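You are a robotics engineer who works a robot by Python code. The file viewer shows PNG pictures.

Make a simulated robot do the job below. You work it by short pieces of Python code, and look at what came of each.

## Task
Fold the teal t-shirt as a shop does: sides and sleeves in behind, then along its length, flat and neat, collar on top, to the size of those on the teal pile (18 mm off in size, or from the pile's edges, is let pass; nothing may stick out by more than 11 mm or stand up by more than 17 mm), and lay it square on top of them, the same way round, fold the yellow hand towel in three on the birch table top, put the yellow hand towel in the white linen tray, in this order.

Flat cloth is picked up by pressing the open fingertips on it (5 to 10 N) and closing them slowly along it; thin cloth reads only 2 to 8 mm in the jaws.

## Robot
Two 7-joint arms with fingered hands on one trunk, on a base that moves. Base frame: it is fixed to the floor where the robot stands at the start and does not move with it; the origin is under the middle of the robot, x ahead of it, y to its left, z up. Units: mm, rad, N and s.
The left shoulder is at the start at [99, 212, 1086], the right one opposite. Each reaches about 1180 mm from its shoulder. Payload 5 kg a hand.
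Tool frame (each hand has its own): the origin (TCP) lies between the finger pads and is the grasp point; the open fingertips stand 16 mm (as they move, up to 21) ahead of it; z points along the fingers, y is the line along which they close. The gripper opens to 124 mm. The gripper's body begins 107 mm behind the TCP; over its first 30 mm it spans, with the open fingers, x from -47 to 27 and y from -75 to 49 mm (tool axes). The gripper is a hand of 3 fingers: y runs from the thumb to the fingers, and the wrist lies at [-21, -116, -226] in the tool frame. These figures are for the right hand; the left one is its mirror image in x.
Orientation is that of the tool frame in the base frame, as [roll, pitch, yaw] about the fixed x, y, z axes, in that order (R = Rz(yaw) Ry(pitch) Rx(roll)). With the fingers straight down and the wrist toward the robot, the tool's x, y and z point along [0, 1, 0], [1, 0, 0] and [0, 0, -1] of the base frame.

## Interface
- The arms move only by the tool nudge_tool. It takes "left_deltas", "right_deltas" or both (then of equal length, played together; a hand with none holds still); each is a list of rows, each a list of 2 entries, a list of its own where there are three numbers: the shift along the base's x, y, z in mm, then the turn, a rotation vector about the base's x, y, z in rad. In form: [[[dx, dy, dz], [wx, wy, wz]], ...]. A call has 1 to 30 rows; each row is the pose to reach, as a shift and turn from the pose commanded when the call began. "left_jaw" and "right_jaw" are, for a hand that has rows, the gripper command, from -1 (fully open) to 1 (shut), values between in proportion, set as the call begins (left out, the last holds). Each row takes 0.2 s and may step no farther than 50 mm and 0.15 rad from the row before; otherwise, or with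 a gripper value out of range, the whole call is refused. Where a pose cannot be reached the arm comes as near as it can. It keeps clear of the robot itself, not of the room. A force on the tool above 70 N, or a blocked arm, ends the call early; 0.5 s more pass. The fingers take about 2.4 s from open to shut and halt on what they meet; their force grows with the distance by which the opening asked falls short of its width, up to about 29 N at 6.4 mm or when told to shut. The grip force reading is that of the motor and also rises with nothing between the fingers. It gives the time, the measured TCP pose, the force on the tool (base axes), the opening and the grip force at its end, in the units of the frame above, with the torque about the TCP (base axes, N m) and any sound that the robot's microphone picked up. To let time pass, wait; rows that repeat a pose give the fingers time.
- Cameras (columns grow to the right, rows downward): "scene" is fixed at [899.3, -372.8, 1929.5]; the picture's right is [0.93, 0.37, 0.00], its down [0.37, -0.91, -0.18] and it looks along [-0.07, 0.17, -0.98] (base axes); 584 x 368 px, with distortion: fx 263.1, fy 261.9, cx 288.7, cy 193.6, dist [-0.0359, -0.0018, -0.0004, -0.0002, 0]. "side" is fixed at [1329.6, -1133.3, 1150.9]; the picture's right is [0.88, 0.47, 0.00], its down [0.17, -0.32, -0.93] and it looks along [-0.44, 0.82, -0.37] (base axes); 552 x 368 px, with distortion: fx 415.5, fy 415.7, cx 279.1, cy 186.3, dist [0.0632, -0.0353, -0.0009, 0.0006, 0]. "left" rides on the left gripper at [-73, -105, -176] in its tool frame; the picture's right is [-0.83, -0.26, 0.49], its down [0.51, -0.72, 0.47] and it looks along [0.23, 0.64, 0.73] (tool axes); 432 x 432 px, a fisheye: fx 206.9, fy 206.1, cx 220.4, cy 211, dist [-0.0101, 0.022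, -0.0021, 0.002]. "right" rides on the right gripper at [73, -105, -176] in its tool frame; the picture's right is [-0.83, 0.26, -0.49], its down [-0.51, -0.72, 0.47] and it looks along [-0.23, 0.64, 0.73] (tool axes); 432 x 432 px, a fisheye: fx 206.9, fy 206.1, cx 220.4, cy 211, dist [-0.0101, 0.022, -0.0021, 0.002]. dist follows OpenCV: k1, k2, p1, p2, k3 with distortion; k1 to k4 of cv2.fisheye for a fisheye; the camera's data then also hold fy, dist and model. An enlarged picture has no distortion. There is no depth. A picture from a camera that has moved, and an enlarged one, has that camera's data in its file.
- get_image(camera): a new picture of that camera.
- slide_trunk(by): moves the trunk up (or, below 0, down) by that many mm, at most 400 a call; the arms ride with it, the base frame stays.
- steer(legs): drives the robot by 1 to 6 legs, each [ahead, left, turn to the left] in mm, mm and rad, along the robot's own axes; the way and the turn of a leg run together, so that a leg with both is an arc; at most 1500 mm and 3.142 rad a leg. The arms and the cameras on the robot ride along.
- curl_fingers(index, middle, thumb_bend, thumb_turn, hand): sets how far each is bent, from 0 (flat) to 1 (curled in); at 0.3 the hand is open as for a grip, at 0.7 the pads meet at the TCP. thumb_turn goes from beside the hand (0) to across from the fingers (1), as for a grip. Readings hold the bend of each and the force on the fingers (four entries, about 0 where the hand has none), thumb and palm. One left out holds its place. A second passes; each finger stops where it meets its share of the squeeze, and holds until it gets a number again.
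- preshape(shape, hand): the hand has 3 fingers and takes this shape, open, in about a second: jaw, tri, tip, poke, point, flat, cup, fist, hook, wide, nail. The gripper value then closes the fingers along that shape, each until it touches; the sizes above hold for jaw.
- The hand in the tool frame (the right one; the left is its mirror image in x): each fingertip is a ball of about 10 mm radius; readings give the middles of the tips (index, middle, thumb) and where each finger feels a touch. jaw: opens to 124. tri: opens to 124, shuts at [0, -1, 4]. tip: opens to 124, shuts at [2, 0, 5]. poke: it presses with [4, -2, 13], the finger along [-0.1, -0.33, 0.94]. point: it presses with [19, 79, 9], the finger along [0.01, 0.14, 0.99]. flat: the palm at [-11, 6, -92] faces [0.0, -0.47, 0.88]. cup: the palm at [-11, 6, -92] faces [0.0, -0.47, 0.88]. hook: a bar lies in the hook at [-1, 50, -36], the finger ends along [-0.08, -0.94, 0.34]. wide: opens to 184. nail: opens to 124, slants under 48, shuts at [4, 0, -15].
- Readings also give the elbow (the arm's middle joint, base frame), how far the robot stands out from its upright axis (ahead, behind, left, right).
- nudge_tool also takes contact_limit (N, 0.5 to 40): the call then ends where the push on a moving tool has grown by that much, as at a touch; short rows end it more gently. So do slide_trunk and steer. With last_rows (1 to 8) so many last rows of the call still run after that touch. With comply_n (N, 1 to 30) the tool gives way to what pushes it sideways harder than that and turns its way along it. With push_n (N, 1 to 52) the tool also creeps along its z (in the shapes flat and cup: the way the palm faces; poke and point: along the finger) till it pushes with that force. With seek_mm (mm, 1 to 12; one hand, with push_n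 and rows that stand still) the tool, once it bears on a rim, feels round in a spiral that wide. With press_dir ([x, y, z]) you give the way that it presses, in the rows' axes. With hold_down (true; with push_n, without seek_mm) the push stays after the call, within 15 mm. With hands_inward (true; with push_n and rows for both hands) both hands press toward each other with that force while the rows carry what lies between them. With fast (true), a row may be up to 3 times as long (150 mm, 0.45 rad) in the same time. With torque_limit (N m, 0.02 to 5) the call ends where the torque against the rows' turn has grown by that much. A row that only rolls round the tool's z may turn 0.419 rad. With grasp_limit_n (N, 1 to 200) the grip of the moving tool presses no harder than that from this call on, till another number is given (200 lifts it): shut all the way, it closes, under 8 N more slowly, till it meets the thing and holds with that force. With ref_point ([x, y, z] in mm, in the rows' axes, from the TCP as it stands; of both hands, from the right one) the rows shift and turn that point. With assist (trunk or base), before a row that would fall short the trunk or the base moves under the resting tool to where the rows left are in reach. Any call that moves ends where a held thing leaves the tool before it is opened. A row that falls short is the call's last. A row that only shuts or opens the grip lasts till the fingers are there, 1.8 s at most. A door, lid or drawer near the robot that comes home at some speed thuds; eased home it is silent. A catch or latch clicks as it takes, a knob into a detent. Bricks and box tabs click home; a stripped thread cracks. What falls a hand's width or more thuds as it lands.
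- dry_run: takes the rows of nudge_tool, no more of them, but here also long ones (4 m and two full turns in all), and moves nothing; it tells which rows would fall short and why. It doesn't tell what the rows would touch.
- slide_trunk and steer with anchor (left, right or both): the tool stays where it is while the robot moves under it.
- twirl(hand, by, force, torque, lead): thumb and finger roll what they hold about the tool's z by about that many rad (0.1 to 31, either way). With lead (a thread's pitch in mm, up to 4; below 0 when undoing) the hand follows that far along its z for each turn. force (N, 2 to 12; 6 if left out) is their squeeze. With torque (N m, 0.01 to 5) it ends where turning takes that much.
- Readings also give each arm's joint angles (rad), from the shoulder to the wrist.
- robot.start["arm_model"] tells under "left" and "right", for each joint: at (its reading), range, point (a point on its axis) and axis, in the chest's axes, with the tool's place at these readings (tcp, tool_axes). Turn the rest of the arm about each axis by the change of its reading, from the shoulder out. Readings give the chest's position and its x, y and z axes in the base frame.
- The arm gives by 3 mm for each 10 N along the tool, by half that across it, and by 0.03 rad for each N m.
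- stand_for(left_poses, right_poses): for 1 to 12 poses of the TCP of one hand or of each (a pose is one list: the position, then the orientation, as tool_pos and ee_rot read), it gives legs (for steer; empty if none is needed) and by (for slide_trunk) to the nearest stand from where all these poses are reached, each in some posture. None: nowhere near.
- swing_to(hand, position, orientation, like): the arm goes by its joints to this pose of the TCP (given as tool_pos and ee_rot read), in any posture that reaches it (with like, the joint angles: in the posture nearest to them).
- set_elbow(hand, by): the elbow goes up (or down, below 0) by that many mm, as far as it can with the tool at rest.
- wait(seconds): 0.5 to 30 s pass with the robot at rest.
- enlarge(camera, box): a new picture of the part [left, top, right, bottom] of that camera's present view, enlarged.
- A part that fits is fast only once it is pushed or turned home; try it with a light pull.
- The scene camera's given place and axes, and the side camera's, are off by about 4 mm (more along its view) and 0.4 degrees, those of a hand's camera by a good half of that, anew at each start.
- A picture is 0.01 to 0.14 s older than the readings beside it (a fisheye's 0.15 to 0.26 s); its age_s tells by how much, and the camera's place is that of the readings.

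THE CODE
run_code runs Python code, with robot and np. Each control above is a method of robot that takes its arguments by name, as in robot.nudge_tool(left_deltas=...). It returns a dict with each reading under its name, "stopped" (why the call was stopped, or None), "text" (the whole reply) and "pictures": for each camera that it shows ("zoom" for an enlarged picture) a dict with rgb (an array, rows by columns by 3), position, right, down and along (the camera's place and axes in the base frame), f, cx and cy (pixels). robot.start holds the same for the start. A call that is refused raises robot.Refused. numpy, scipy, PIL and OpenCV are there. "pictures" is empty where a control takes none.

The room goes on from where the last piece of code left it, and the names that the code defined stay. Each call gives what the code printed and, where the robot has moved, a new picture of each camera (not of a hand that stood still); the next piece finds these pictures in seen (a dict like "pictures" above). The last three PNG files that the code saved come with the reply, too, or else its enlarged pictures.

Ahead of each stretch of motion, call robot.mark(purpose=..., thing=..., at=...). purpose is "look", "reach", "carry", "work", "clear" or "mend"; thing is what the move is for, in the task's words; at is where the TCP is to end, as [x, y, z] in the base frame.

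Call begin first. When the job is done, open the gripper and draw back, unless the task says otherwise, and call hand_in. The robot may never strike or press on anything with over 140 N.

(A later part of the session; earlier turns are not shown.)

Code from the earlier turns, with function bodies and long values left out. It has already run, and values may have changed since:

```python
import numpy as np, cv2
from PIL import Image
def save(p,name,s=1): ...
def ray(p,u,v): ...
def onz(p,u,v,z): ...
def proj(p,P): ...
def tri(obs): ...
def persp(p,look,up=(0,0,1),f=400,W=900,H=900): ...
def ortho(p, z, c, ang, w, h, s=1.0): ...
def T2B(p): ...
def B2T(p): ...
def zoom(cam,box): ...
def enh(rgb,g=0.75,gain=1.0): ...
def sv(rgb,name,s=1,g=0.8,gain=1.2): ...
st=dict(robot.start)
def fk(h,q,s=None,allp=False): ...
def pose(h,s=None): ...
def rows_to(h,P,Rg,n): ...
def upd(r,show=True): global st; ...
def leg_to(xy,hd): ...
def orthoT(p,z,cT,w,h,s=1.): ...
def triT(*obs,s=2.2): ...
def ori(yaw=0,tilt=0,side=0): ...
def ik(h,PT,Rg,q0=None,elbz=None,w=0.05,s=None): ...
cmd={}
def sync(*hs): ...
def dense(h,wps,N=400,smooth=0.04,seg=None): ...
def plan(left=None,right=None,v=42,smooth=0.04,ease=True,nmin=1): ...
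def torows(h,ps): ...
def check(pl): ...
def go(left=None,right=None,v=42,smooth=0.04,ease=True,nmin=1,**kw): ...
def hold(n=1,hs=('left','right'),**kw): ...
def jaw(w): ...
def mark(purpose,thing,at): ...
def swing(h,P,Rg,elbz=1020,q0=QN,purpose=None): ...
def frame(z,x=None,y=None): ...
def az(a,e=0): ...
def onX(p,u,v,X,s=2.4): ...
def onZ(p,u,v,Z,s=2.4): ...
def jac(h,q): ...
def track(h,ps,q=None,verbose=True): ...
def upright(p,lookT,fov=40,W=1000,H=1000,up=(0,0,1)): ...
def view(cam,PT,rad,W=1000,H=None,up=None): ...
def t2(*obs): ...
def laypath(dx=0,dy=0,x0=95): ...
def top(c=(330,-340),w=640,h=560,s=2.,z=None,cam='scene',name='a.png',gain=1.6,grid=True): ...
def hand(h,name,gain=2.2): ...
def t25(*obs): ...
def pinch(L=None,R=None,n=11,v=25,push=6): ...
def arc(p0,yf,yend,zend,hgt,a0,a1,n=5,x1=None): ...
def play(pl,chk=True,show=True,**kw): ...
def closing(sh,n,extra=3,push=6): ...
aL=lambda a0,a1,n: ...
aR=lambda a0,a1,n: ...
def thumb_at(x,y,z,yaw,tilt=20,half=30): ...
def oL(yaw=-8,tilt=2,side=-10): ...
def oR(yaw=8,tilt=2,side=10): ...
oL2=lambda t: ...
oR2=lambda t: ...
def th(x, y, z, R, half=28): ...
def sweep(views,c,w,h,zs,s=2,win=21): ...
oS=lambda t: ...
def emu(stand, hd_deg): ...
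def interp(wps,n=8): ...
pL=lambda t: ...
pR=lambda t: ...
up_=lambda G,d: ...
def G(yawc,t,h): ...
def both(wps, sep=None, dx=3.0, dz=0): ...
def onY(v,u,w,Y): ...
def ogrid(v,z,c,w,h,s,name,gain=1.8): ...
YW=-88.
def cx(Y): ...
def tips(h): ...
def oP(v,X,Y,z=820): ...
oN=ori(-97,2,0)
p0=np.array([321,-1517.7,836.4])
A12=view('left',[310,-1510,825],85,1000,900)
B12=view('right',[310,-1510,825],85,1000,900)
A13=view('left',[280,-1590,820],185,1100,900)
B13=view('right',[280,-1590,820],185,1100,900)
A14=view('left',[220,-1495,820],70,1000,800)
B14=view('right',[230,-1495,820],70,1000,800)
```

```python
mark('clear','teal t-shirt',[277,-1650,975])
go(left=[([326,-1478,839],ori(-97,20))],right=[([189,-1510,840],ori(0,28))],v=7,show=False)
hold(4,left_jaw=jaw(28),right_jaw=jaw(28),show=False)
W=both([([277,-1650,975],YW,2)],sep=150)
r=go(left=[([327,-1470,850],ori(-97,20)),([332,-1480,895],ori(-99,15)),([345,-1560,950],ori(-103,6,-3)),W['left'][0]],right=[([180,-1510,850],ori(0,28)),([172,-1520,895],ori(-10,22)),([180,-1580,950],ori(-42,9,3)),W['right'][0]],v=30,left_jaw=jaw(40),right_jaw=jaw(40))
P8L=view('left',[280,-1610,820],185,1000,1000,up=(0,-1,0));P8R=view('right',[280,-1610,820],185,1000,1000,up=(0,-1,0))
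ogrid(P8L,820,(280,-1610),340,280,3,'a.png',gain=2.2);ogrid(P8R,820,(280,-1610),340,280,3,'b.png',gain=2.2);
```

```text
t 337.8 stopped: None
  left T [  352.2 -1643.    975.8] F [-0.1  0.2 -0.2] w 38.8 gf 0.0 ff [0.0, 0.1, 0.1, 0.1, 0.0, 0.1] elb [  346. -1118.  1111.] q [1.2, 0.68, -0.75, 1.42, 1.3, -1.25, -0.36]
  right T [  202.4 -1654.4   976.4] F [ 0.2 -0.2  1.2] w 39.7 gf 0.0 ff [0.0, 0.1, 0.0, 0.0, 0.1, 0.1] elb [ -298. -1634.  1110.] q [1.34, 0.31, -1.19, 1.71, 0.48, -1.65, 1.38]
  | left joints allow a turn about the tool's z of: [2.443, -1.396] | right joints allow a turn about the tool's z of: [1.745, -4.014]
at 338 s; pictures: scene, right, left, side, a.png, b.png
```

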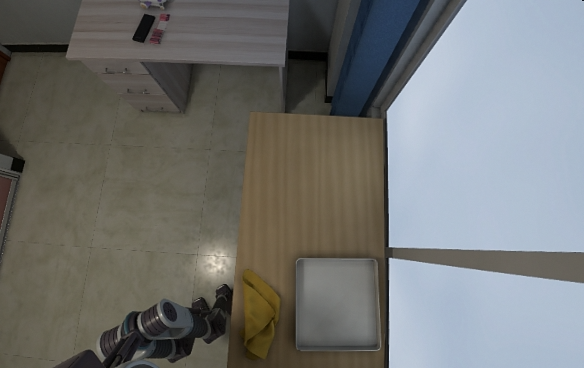

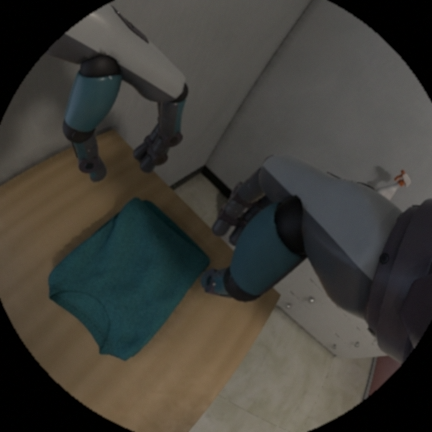

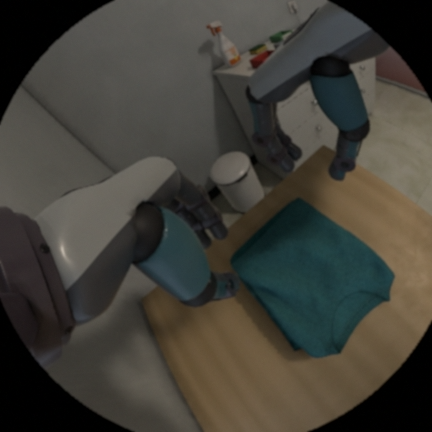

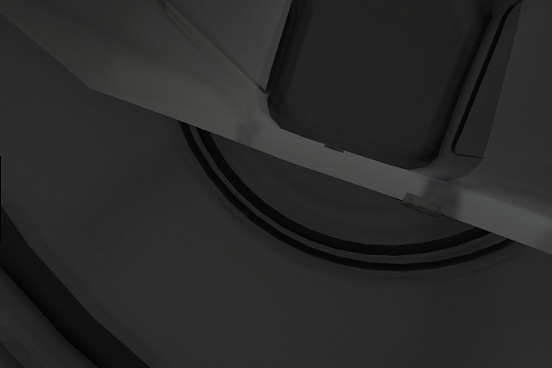

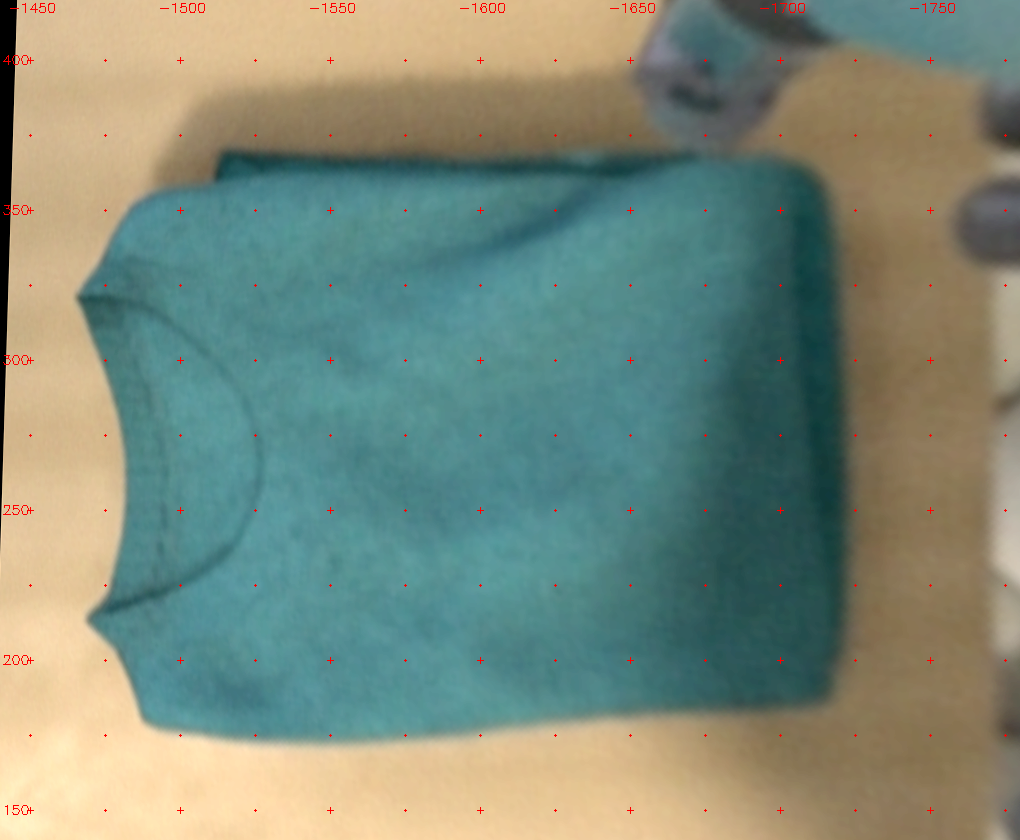

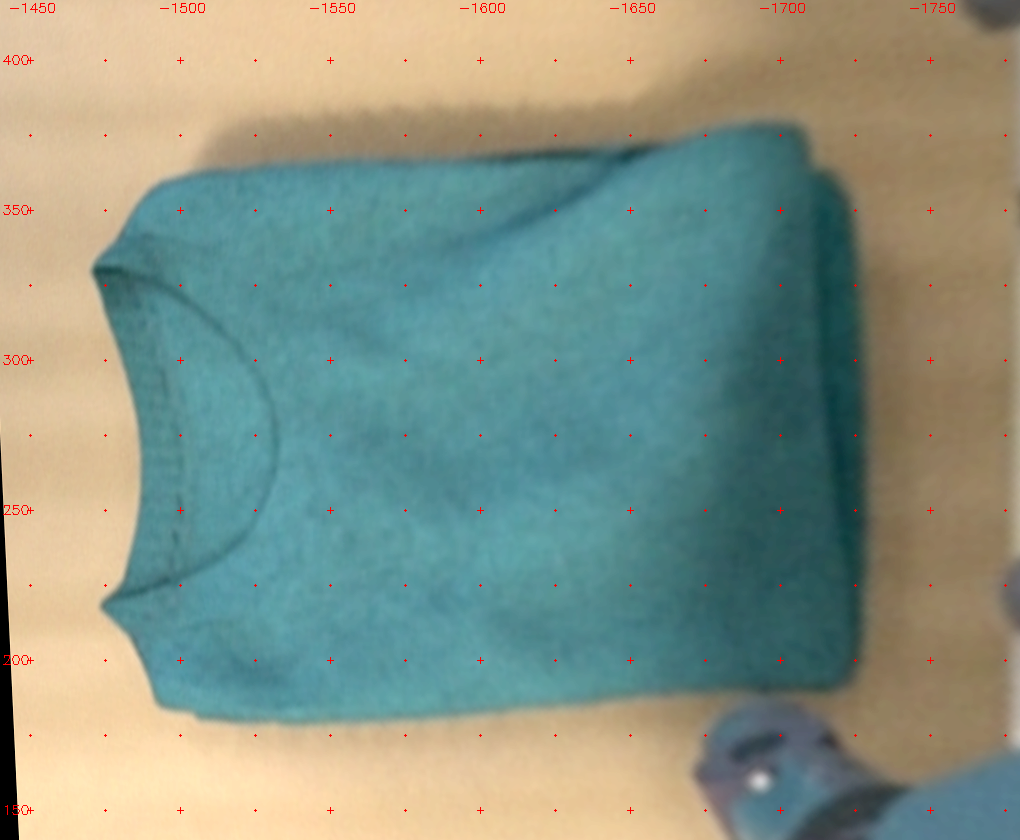

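```python
print(t2(oP(P8L,366,-1698),oP(P8R,378,-1702)),t2(oP(P8L,321,-1466),oP(P8R,330,-1471)),t2(oP(P8L,213,-1469),oP(P8R,218,-1474)),t2(oP(P8L,268,-1527),oP(P8R,274,-1533)))
oFL=G(YW,-14,'left');oFR=G(YW,-14,'right')
FL=np.array([342,-1691,836.]);FR=np.array([216,-1706,835.])
drag=dict(left=[(FL+[0,-10,-6],oFL),(FL+[2,-42,8],oFL)],right=[(FR+[0,0,-6],oFR),(FR+[2,-28,8],oFR)])
pl=plan(left=[(FL+[0,4,50],oFL),(FL,oFL)]+drag['left'],right=[(FR+[0,4,50],oFR),(FR,oFR)]+drag['right'],v=25);print(check(pl))
for h in pl: track(h,pl[h])
```

```text
(array([  361.5, -1682.8,   855.3]), [2.2, 2.2]) (array([  321.1, -1474.1,   848.8]), [2.7, 2.7]) (array([  218.2, -1474.3,   835.3]), [2.6, 2.6]) (array([  271.1, -1530.3,   839. ]), [3.1, 3.1])
(True, 'every row is in reach\nleft fingertips at the last pose, as now bent (base frame): [[1363.0, -1420.0, 832.0], [1386.0, -1419.0, 828.0], [1369.0, -1362.0, 848.0]]\nright fingertips at the last pose, as now bent (base frame): [[1277.0, -1448.0, 831.0], [1257.0, -1463.0, 827.0], [1233.0, -1409.0, 847.0]]')
left end q [1.38, 0.31, -0.91, 0.72, 1.23, -1.29, -0.57] elb [  259. -1289.  1132.] min elb z 1110 max err 0.0
right end q [1.28, 0.26, -1.12, 1.26, 0.69, -1.33, 1.15] elb [ -286. -1610.  1081.] min elb z 1071 max err 0.0
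at 338 s; pictures: scene, side
```

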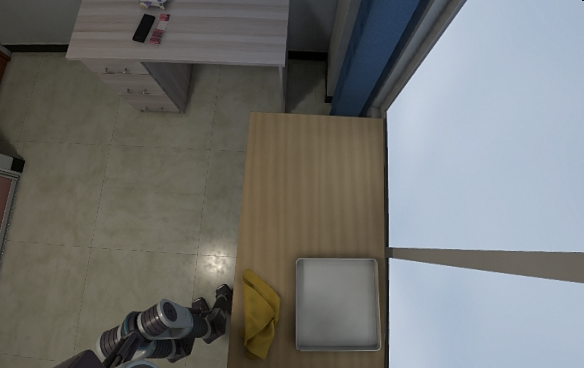

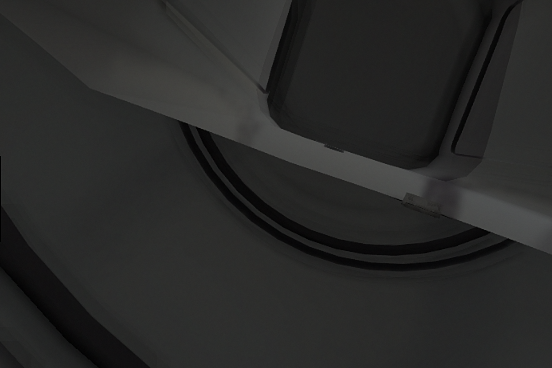

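```python
mark('mend','teal t-shirt',FL)
r=go(left=[(FL+[0,2,55],oFL),(FL,oFL)],right=[(FR+[0,2,55],oFR),(FR,oFR)],v=22)
print(tips('left'),tips('right'))
A15=view('left',[235,-1705,820],90,1000,900,up=(0,-1,1));sv(A15['rgb'],'a.png',1,gain=2.6)
B15=view('right',[325,-1695,820],90,1000,900,up=(0,-1,1));sv(B15['rgb'],'b.png',1,gain=2.6)
```

```text
t 340.2 stopped: None
  left T [  340.5 -1691.8   835.2] F [ 0.2 -0.1  0. ] w 38.8 gf 0.0 ff [0.1, 0.0, 0.1, 0.0, 0.0, 0.0] elb [  284. -1236.  1106.] q [1.29, 0.42, -0.9, 0.93, 1.23, -1.31, -0.48]
  right T [  215.4 -1704.2   834.2] F [-0.4 -0.1 -0.5] w 39.7 gf 0.0 ff [0.0, 0.1, 0.0, 0.1, 0.1, 0.1] elb [ -294. -1604.  1065.] q [1.24, 0.26, -1.13, 1.33, 0.66, -1.36, 1.21]
  | left joints allow a turn about the tool's z of: [0.524, -1.047] | right joints allow a turn about the tool's z of: [1.571, -2.094]
[[324.0, -1715.0, 823.0], [346.0, -1721.0, 820.0], [349.0, -1662.0, 840.0]] [[235.0, -1727.0, 823.0], [210.0, -1734.0, 819.0], [206.0, -1675.0, 839.0]]
at 340 s; pictures: scene, right, left, side, a.png, b.png
```

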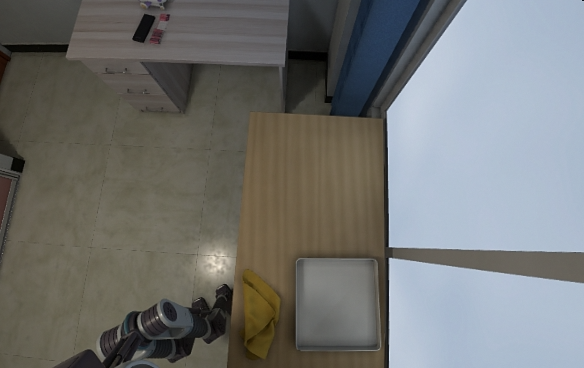

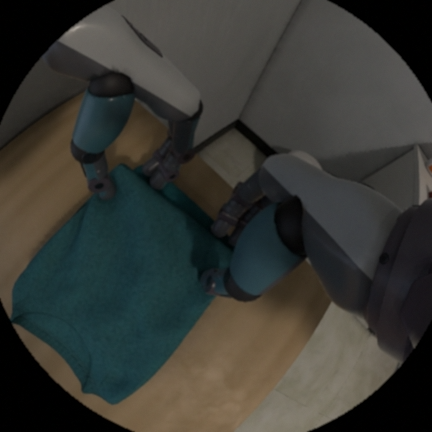

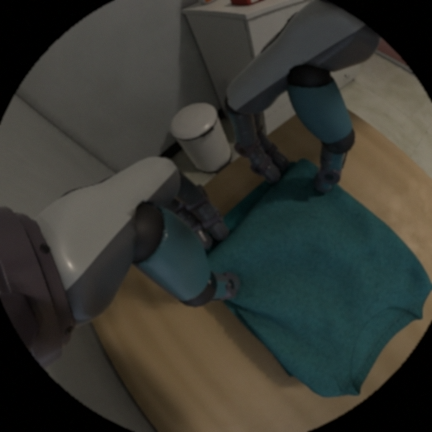

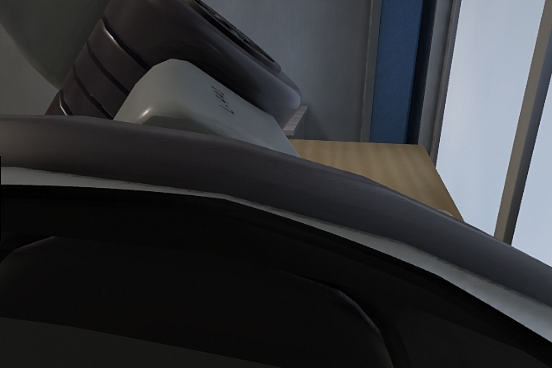

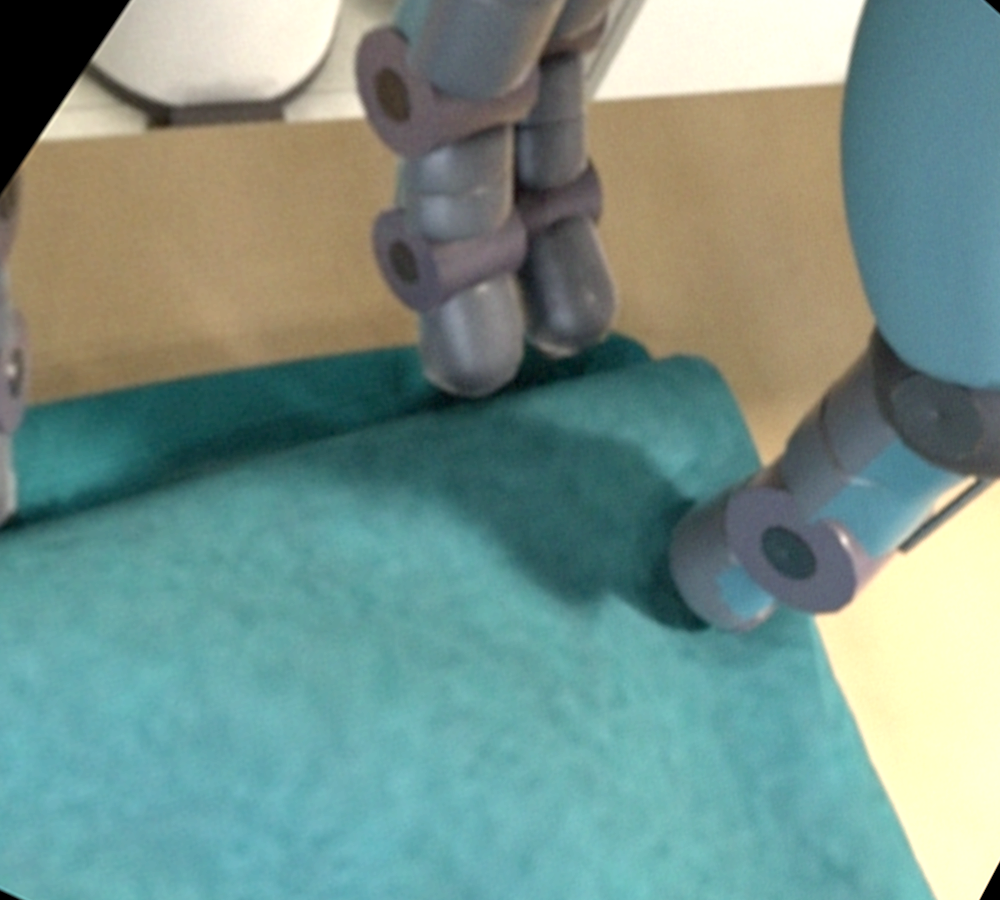

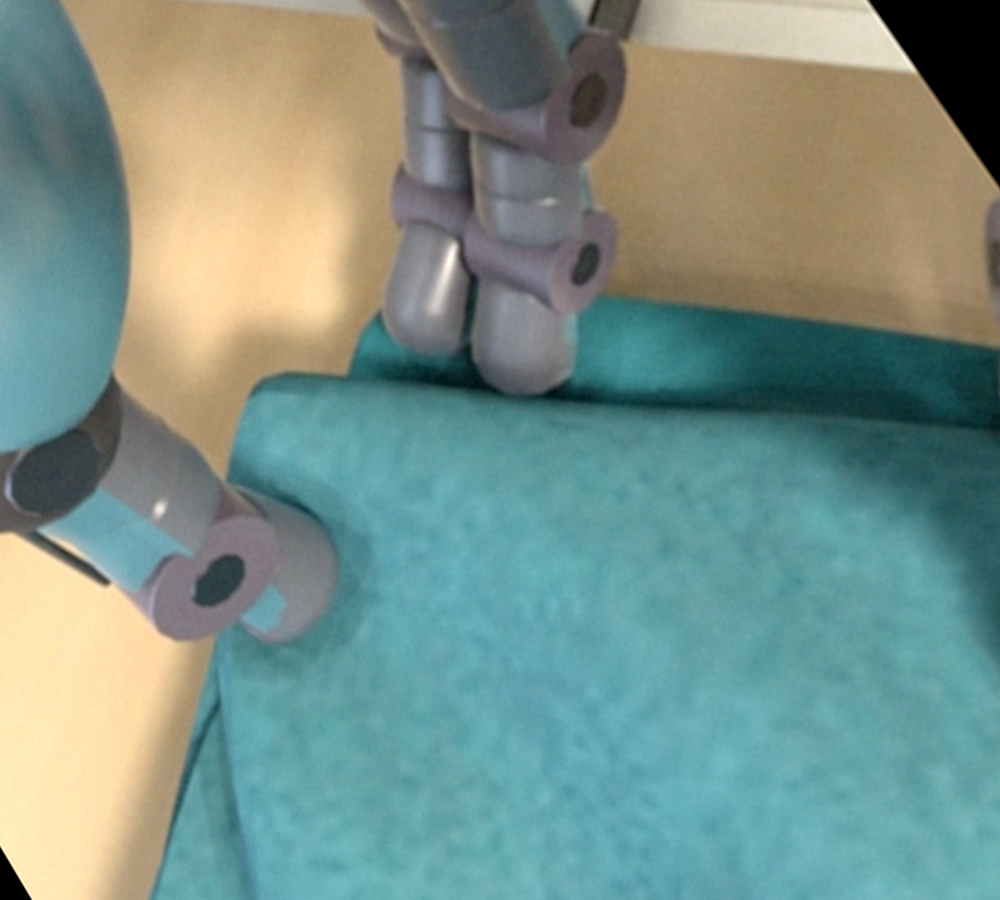

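```python
B16=view('right',[275,-1560,820],170,900,900,up=(0,-1,0));ogrid(B16,822,(275,-1560),240,240,3,'c.png',gain=2.4)
fr=(0.15,0.35,0.55,0.75,0.9,1,1,1,1,1)
pl={'left':[(FL+np.r_[-az(-106)[:2]*16,-5]*f,oFL) for f in fr],'right':[(FR+np.r_[-az(-70)[:2]*15,-5]*f,oFR) for f in fr]}
play(pl,chk=False,left_jaw=1,right_jaw=1)
print(tips('left'),tips('right'),st['left_fingertips'],st['right_fingertips'])
A15=view('left',[235,-1695,820],90,1000,900,up=(0,-1,1));sv(A15['rgb'],'a.png',1,gain=2.6)
B15=view('right',[325,-1685,820],90,1000,900,up=(0,-1,1));sv(B15['rgb'],'b.png',1,gain=2.6)
```

```text
t 342.7 stopped: None
  left T [  344.9 -1676.    831.5] F [-2.6 -3.   0.9] w 0.1 gf 29.4 ff [0.0, 0.0, 0.1, 0.0, 0.0, 0.0] elb [  292. -1220.  1099.] q [1.27, 0.45, -0.89, 0.98, 1.23, -1.31, -0.48]
  right T [  211.6 -1693.1   831.1] F [2.1 1.2 0.8] w 0.0 gf 29.3 ff [0.0, 0.0, 0.0, 0.1, 0.1, 0.1] elb [ -298. -1604.  1064.] q [1.23, 0.27, -1.13, 1.36, 0.64, -1.36, 1.23]
  | left joints allow a turn about the tool's z of: [0.524, -1.047] | right joints allow a turn about the tool's z of: [1.571, -2.094]
[[336.0, -1682.0, 826.0], [360.0, -1683.0, 822.0], [348.0, -1663.0, 831.0]] [[223.0, -1694.0, 826.0], [202.0, -1700.0, 821.0], [209.0, -1681.0, 830.0]] [[-6.0, 9.7, 4.2], [17.9, 4.9, 5.2], [-0.3, -13.1, 4.4]] [[9.8, 6.1, 4.8], [-13.2, 5.9, 6.4], [1.0, -11.3, 4.8]]
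at 343 s; pictures: scene, right, left, side, c.png, a.png, b.png
```

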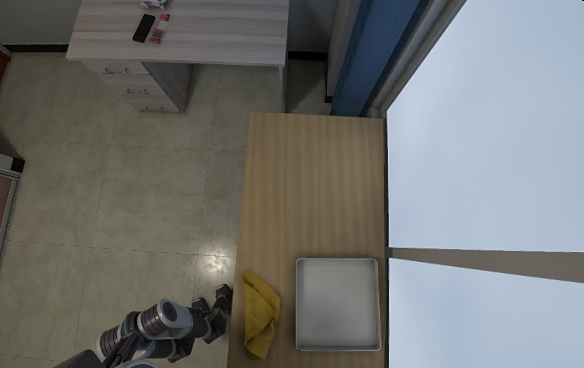

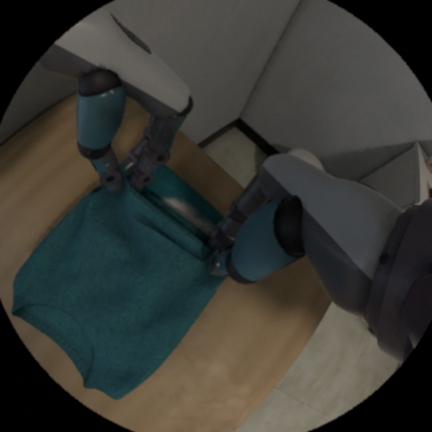

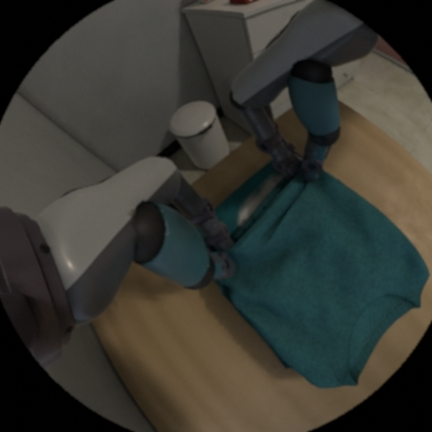

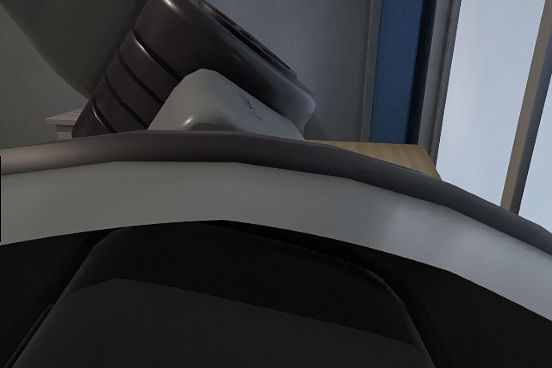

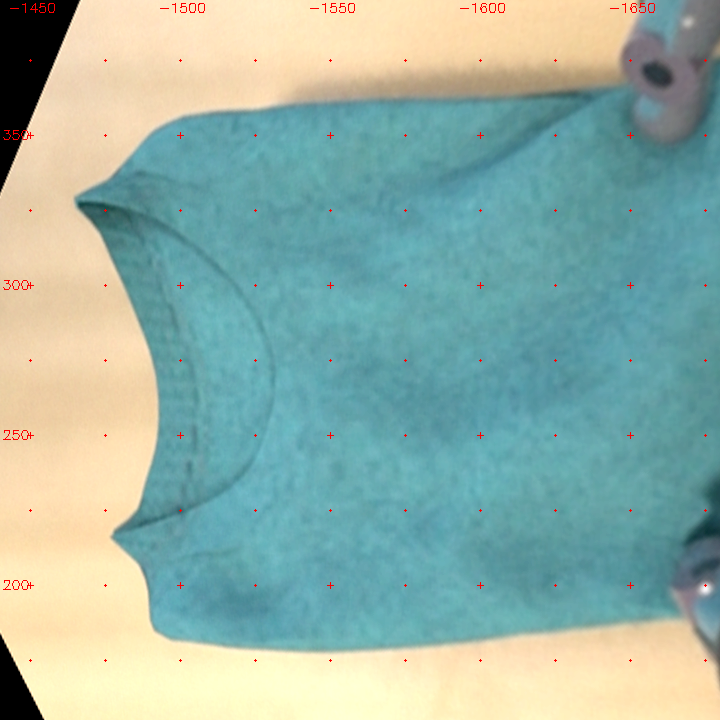

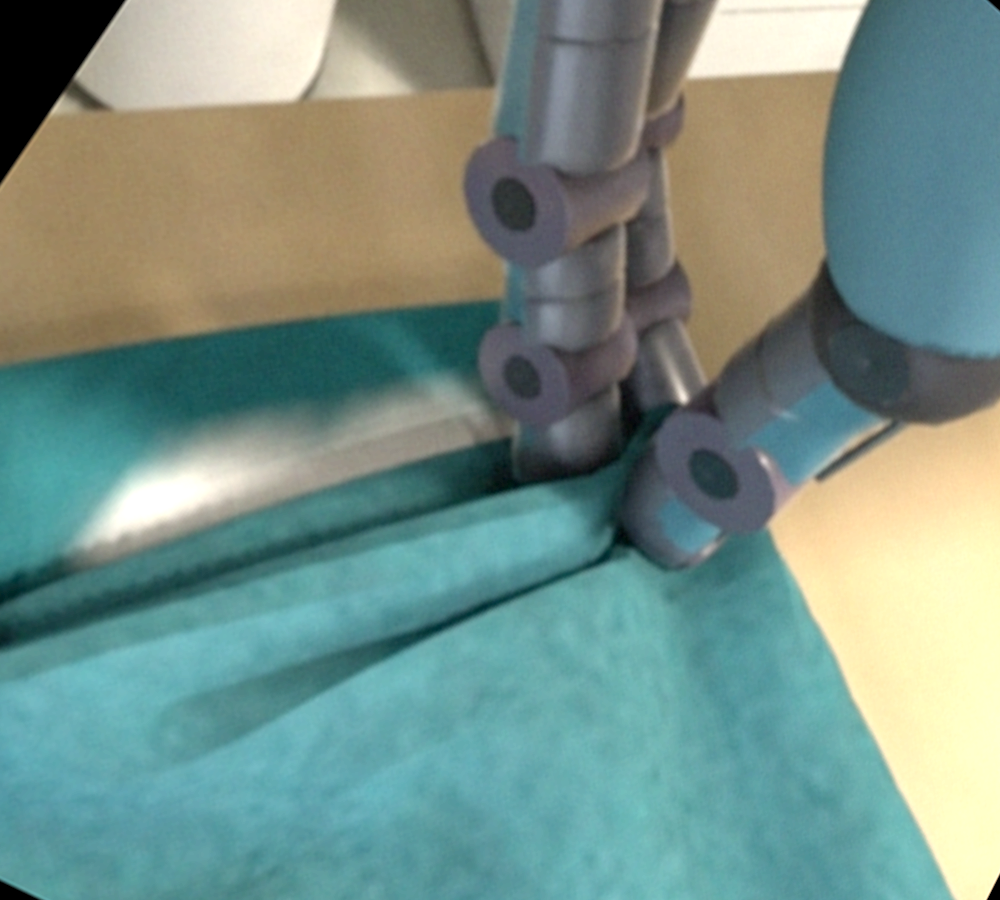

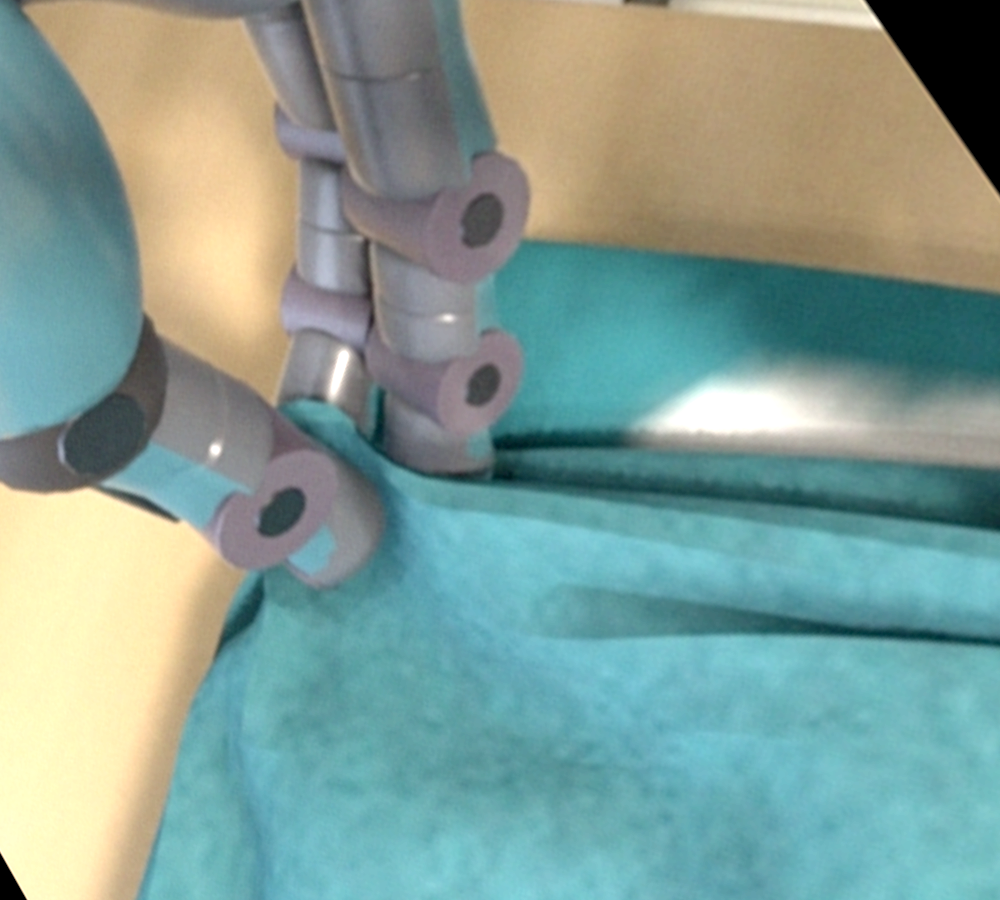

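```python
go(left=[([343,-1690,832],oFL)],right=[([214,-1705,831],oFR)],v=7,show=False)
r=go(left=[([342,-1694,840],oFL),([341,-1702,852],oFL)],right=[([215,-1709,839],oFR),([216,-1716,849],oFR)],v=6,left_jaw=jaw(26),right_jaw=jaw(26))
print(tips('left'),tips('right'))
A15=view('left',[280,-1695,820],130,1000,900,up=(0,-1,1));ogrid(A15,822,(280,-1690),160,240,4,'a.png',gain=2.4)
B15=view('right',[280,-1695,820],130,1000,900,up=(0,-1,1));ogrid(B15,822,(280,-1690),160,240,4,'b.png',gain=2.4);print(B2T(A15['position']),B2T(B15['position']))
```

```text
t 345.8 stopped: None
  left T [  340.2 -1703.2   852.3] F [ 0.7 -0.2  0.2] w 28.0 gf 0.0 ff [0.0, 0.0, 0.0, 0.0, 0.1, 0.1] elb [  283. -1244.  1115.] q [1.32, 0.4, -0.89, 0.92, 1.22, -1.33, -0.48]
  right T [  217.3 -1715.6   849.8] F [ 0.  -0.3 -0.3] w 27.4 gf 0.1 ff [0.1, 0.0, 0.0, 0.0, 0.0, 0.1] elb [ -290. -1608.  1077.] q [1.26, 0.26, -1.11, 1.32, 0.67, -1.37, 1.18]
  | left joints allow a turn about the tool's z of: [0.524, -1.047] | right joints allow a turn about the tool's z of: [1.571, -2.094]
[[325.0, -1721.0, 842.0], [349.0, -1726.0, 839.0], [347.0, -1680.0, 856.0]] [[233.0, -1732.0, 840.0], [211.0, -1739.0, 837.0], [209.0, -1693.0, 853.0]]
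[  314.1 -1643.5  1060.1] [  240.1 -1655.1  1056.5]
at 346 s; pictures: scene, right, left, side, a.png, b.png
```

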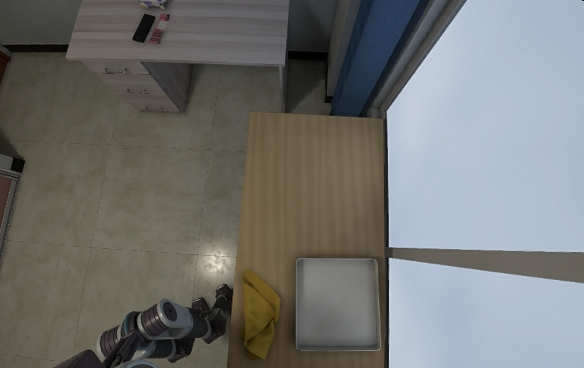

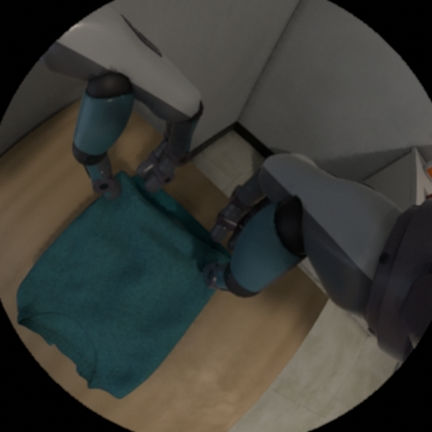

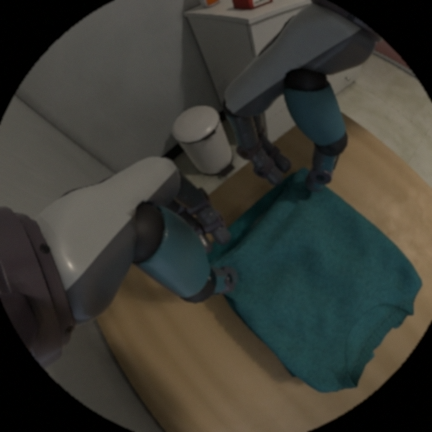

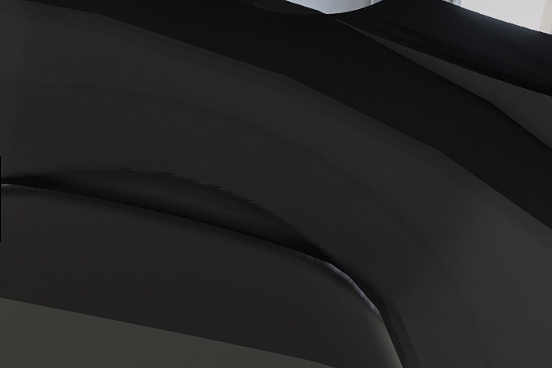

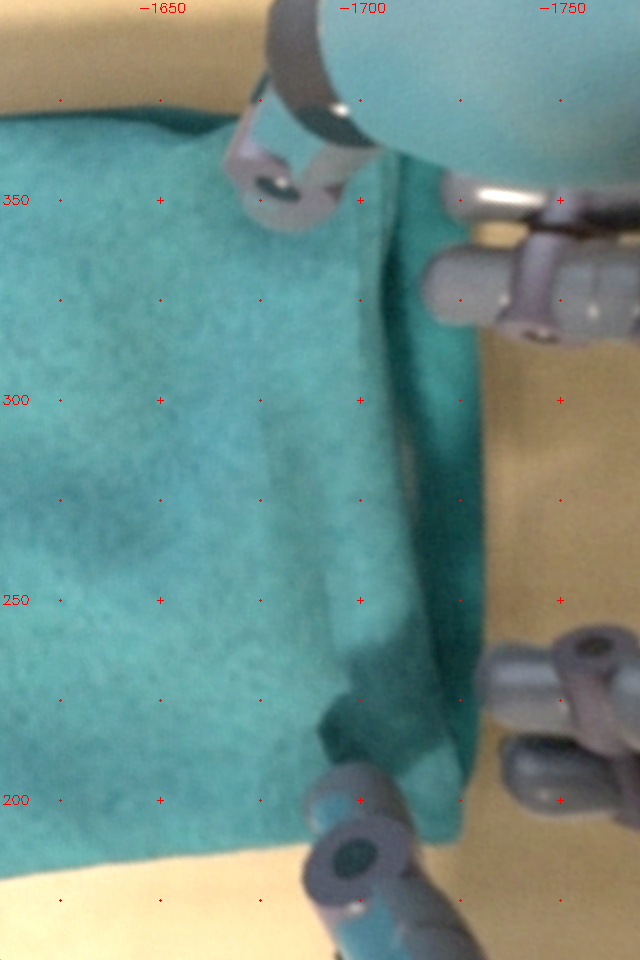

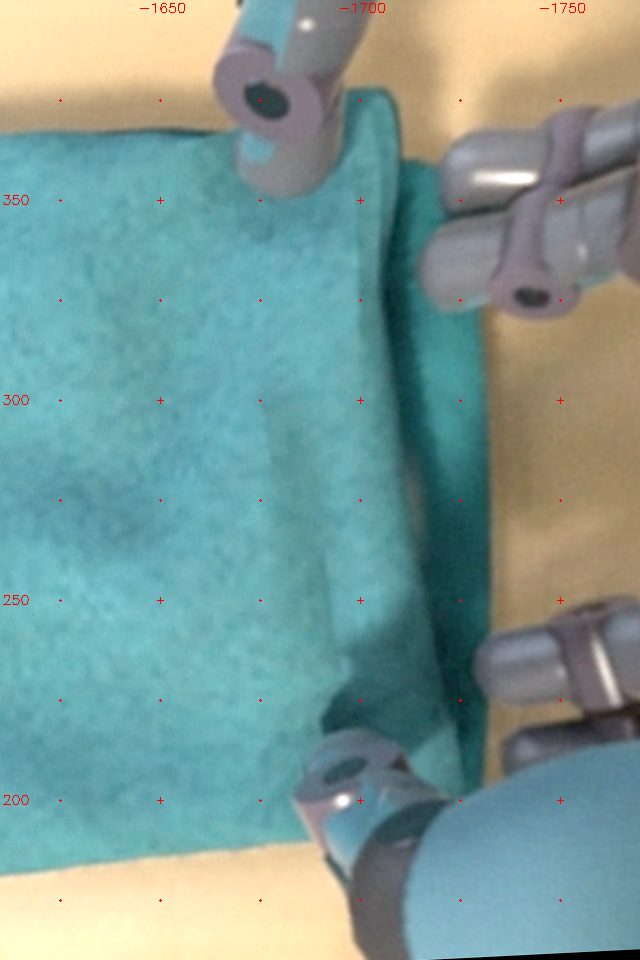

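```python
B16=view('right',[275,-1540,820],150,900,900,up=(0,-1,0));ogrid(B16,820,(275,-1540),180,240,4,'b.png',gain=2.4)
A16=view('left',[275,-1540,820],150,900,900,up=(0,-1,0));ogrid(A16,820,(275,-1540),180,240,4,'a.png',gain=2.4);
```

```text
at 346 s; pictures: b.png, a.png
```

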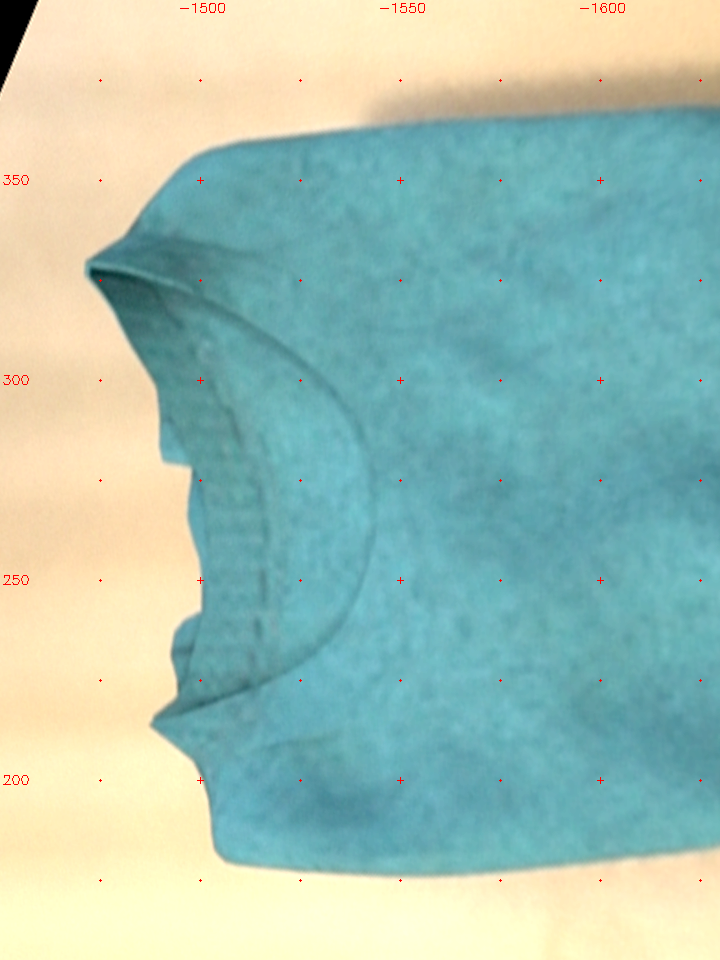

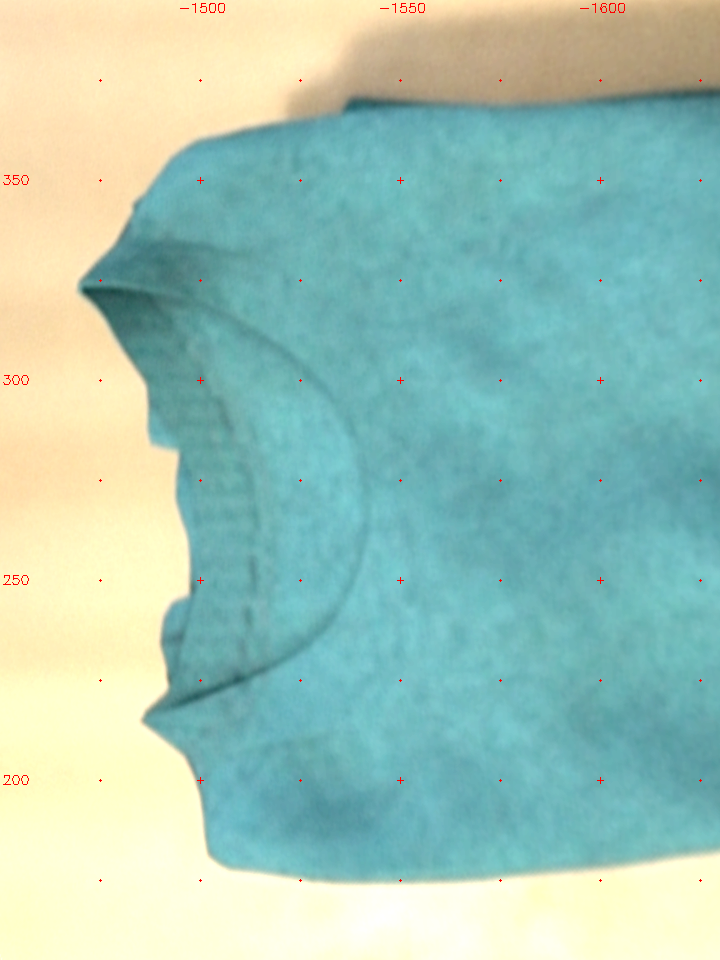

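```python
QL=np.array([343,-1660,838.]);QR_=np.array([217,-1673,838.])
mark('mend','teal t-shirt',QL+[0,-25,0])
go(left=[([341,-1694,872],oFL),(QL+[0,-4,36],oFL),(QL+[0,0,3],oFL)],right=[([217,-1707,866],oFR),(QR_+[0,-4,32],oFR),(QR_+[0,0,3],oFR)],v=16,show=False)
hold(3,push_n=4,show=False);print('touch',[(h,B2T(pose(h)[0]).round(1).tolist(),st[h+'_force']) for h in('left','right')],tips('left'),tips('right'))
def collar(name):
    a=view('left',[275,-1540,820],150,900,900,up=(0,-1,0));b=view('right',[275,-1540,820],150,900,900,up=(0,-1,0))
    Image.fromarray(np.hstack([ogrid(v,815,(275,-1530),130,240,4,None,gain=2.4) for v in(a,b)])).save(name);return a,b
collar('a.png')
pl={h:[(cmd[h][0]+np.array([0.5,-d,0])*k/6,cmd[h][1]) for k in range(1,7)] for h,d in(('left',14),('right',12))}
play(pl,chk=False,push_n=4)
collar('b.png')
A15=view('left',[280,-1695,820],130,1000,900,up=(0,-1,1));ogrid(A15,815,(280,-1700),160,240,4,'c.png',gain=2.4);
```

```text
touch [('left', [340.7, -1658.5, 836.3], [0.3, -1.5, 0.9]), ('right', [215.1, -1673.8, 835.7], [0.7, -0.5, 0.7])] [[326.0, -1676.0, 826.0], [350.0, -1681.0, 823.0], [347.0, -1635.0, 840.0]] [[231.0, -1690.0, 826.0], [208.0, -1697.0, 822.0], [207.0, -1651.0, 839.0]]
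t 350.4 stopped: None
  left T [  341.3 -1667.9   831. ] F [-0.5  1.2  2.3] w 27.6 gf 0.1 ff [0.0, 0.0, 0.1, 0.0, 0.1, 0.1] elb [  296. -1210.  1098.] q [1.26, 0.47, -0.9, 1.02, 1.23, -1.31, -0.45]
  right T [  216.3 -1681.5   831.2] F [-0.2  1.9  4.7] w 26.7 gf 0.1 ff [0.0, 0.0, 0.0, 0.1, 0.0, 0.0] elb [ -296. -1601.  1059.] q [1.22, 0.26, -1.13, 1.37, 0.63, -1.38, 1.24]
  | left joints allow a turn about the tool's z of: [0.698, -1.047] | right joints allow a turn about the tool's z of: [1.571, -2.269]
at 352 s; pictures: scene, right, left, side, a.png, b.png, c.png
```

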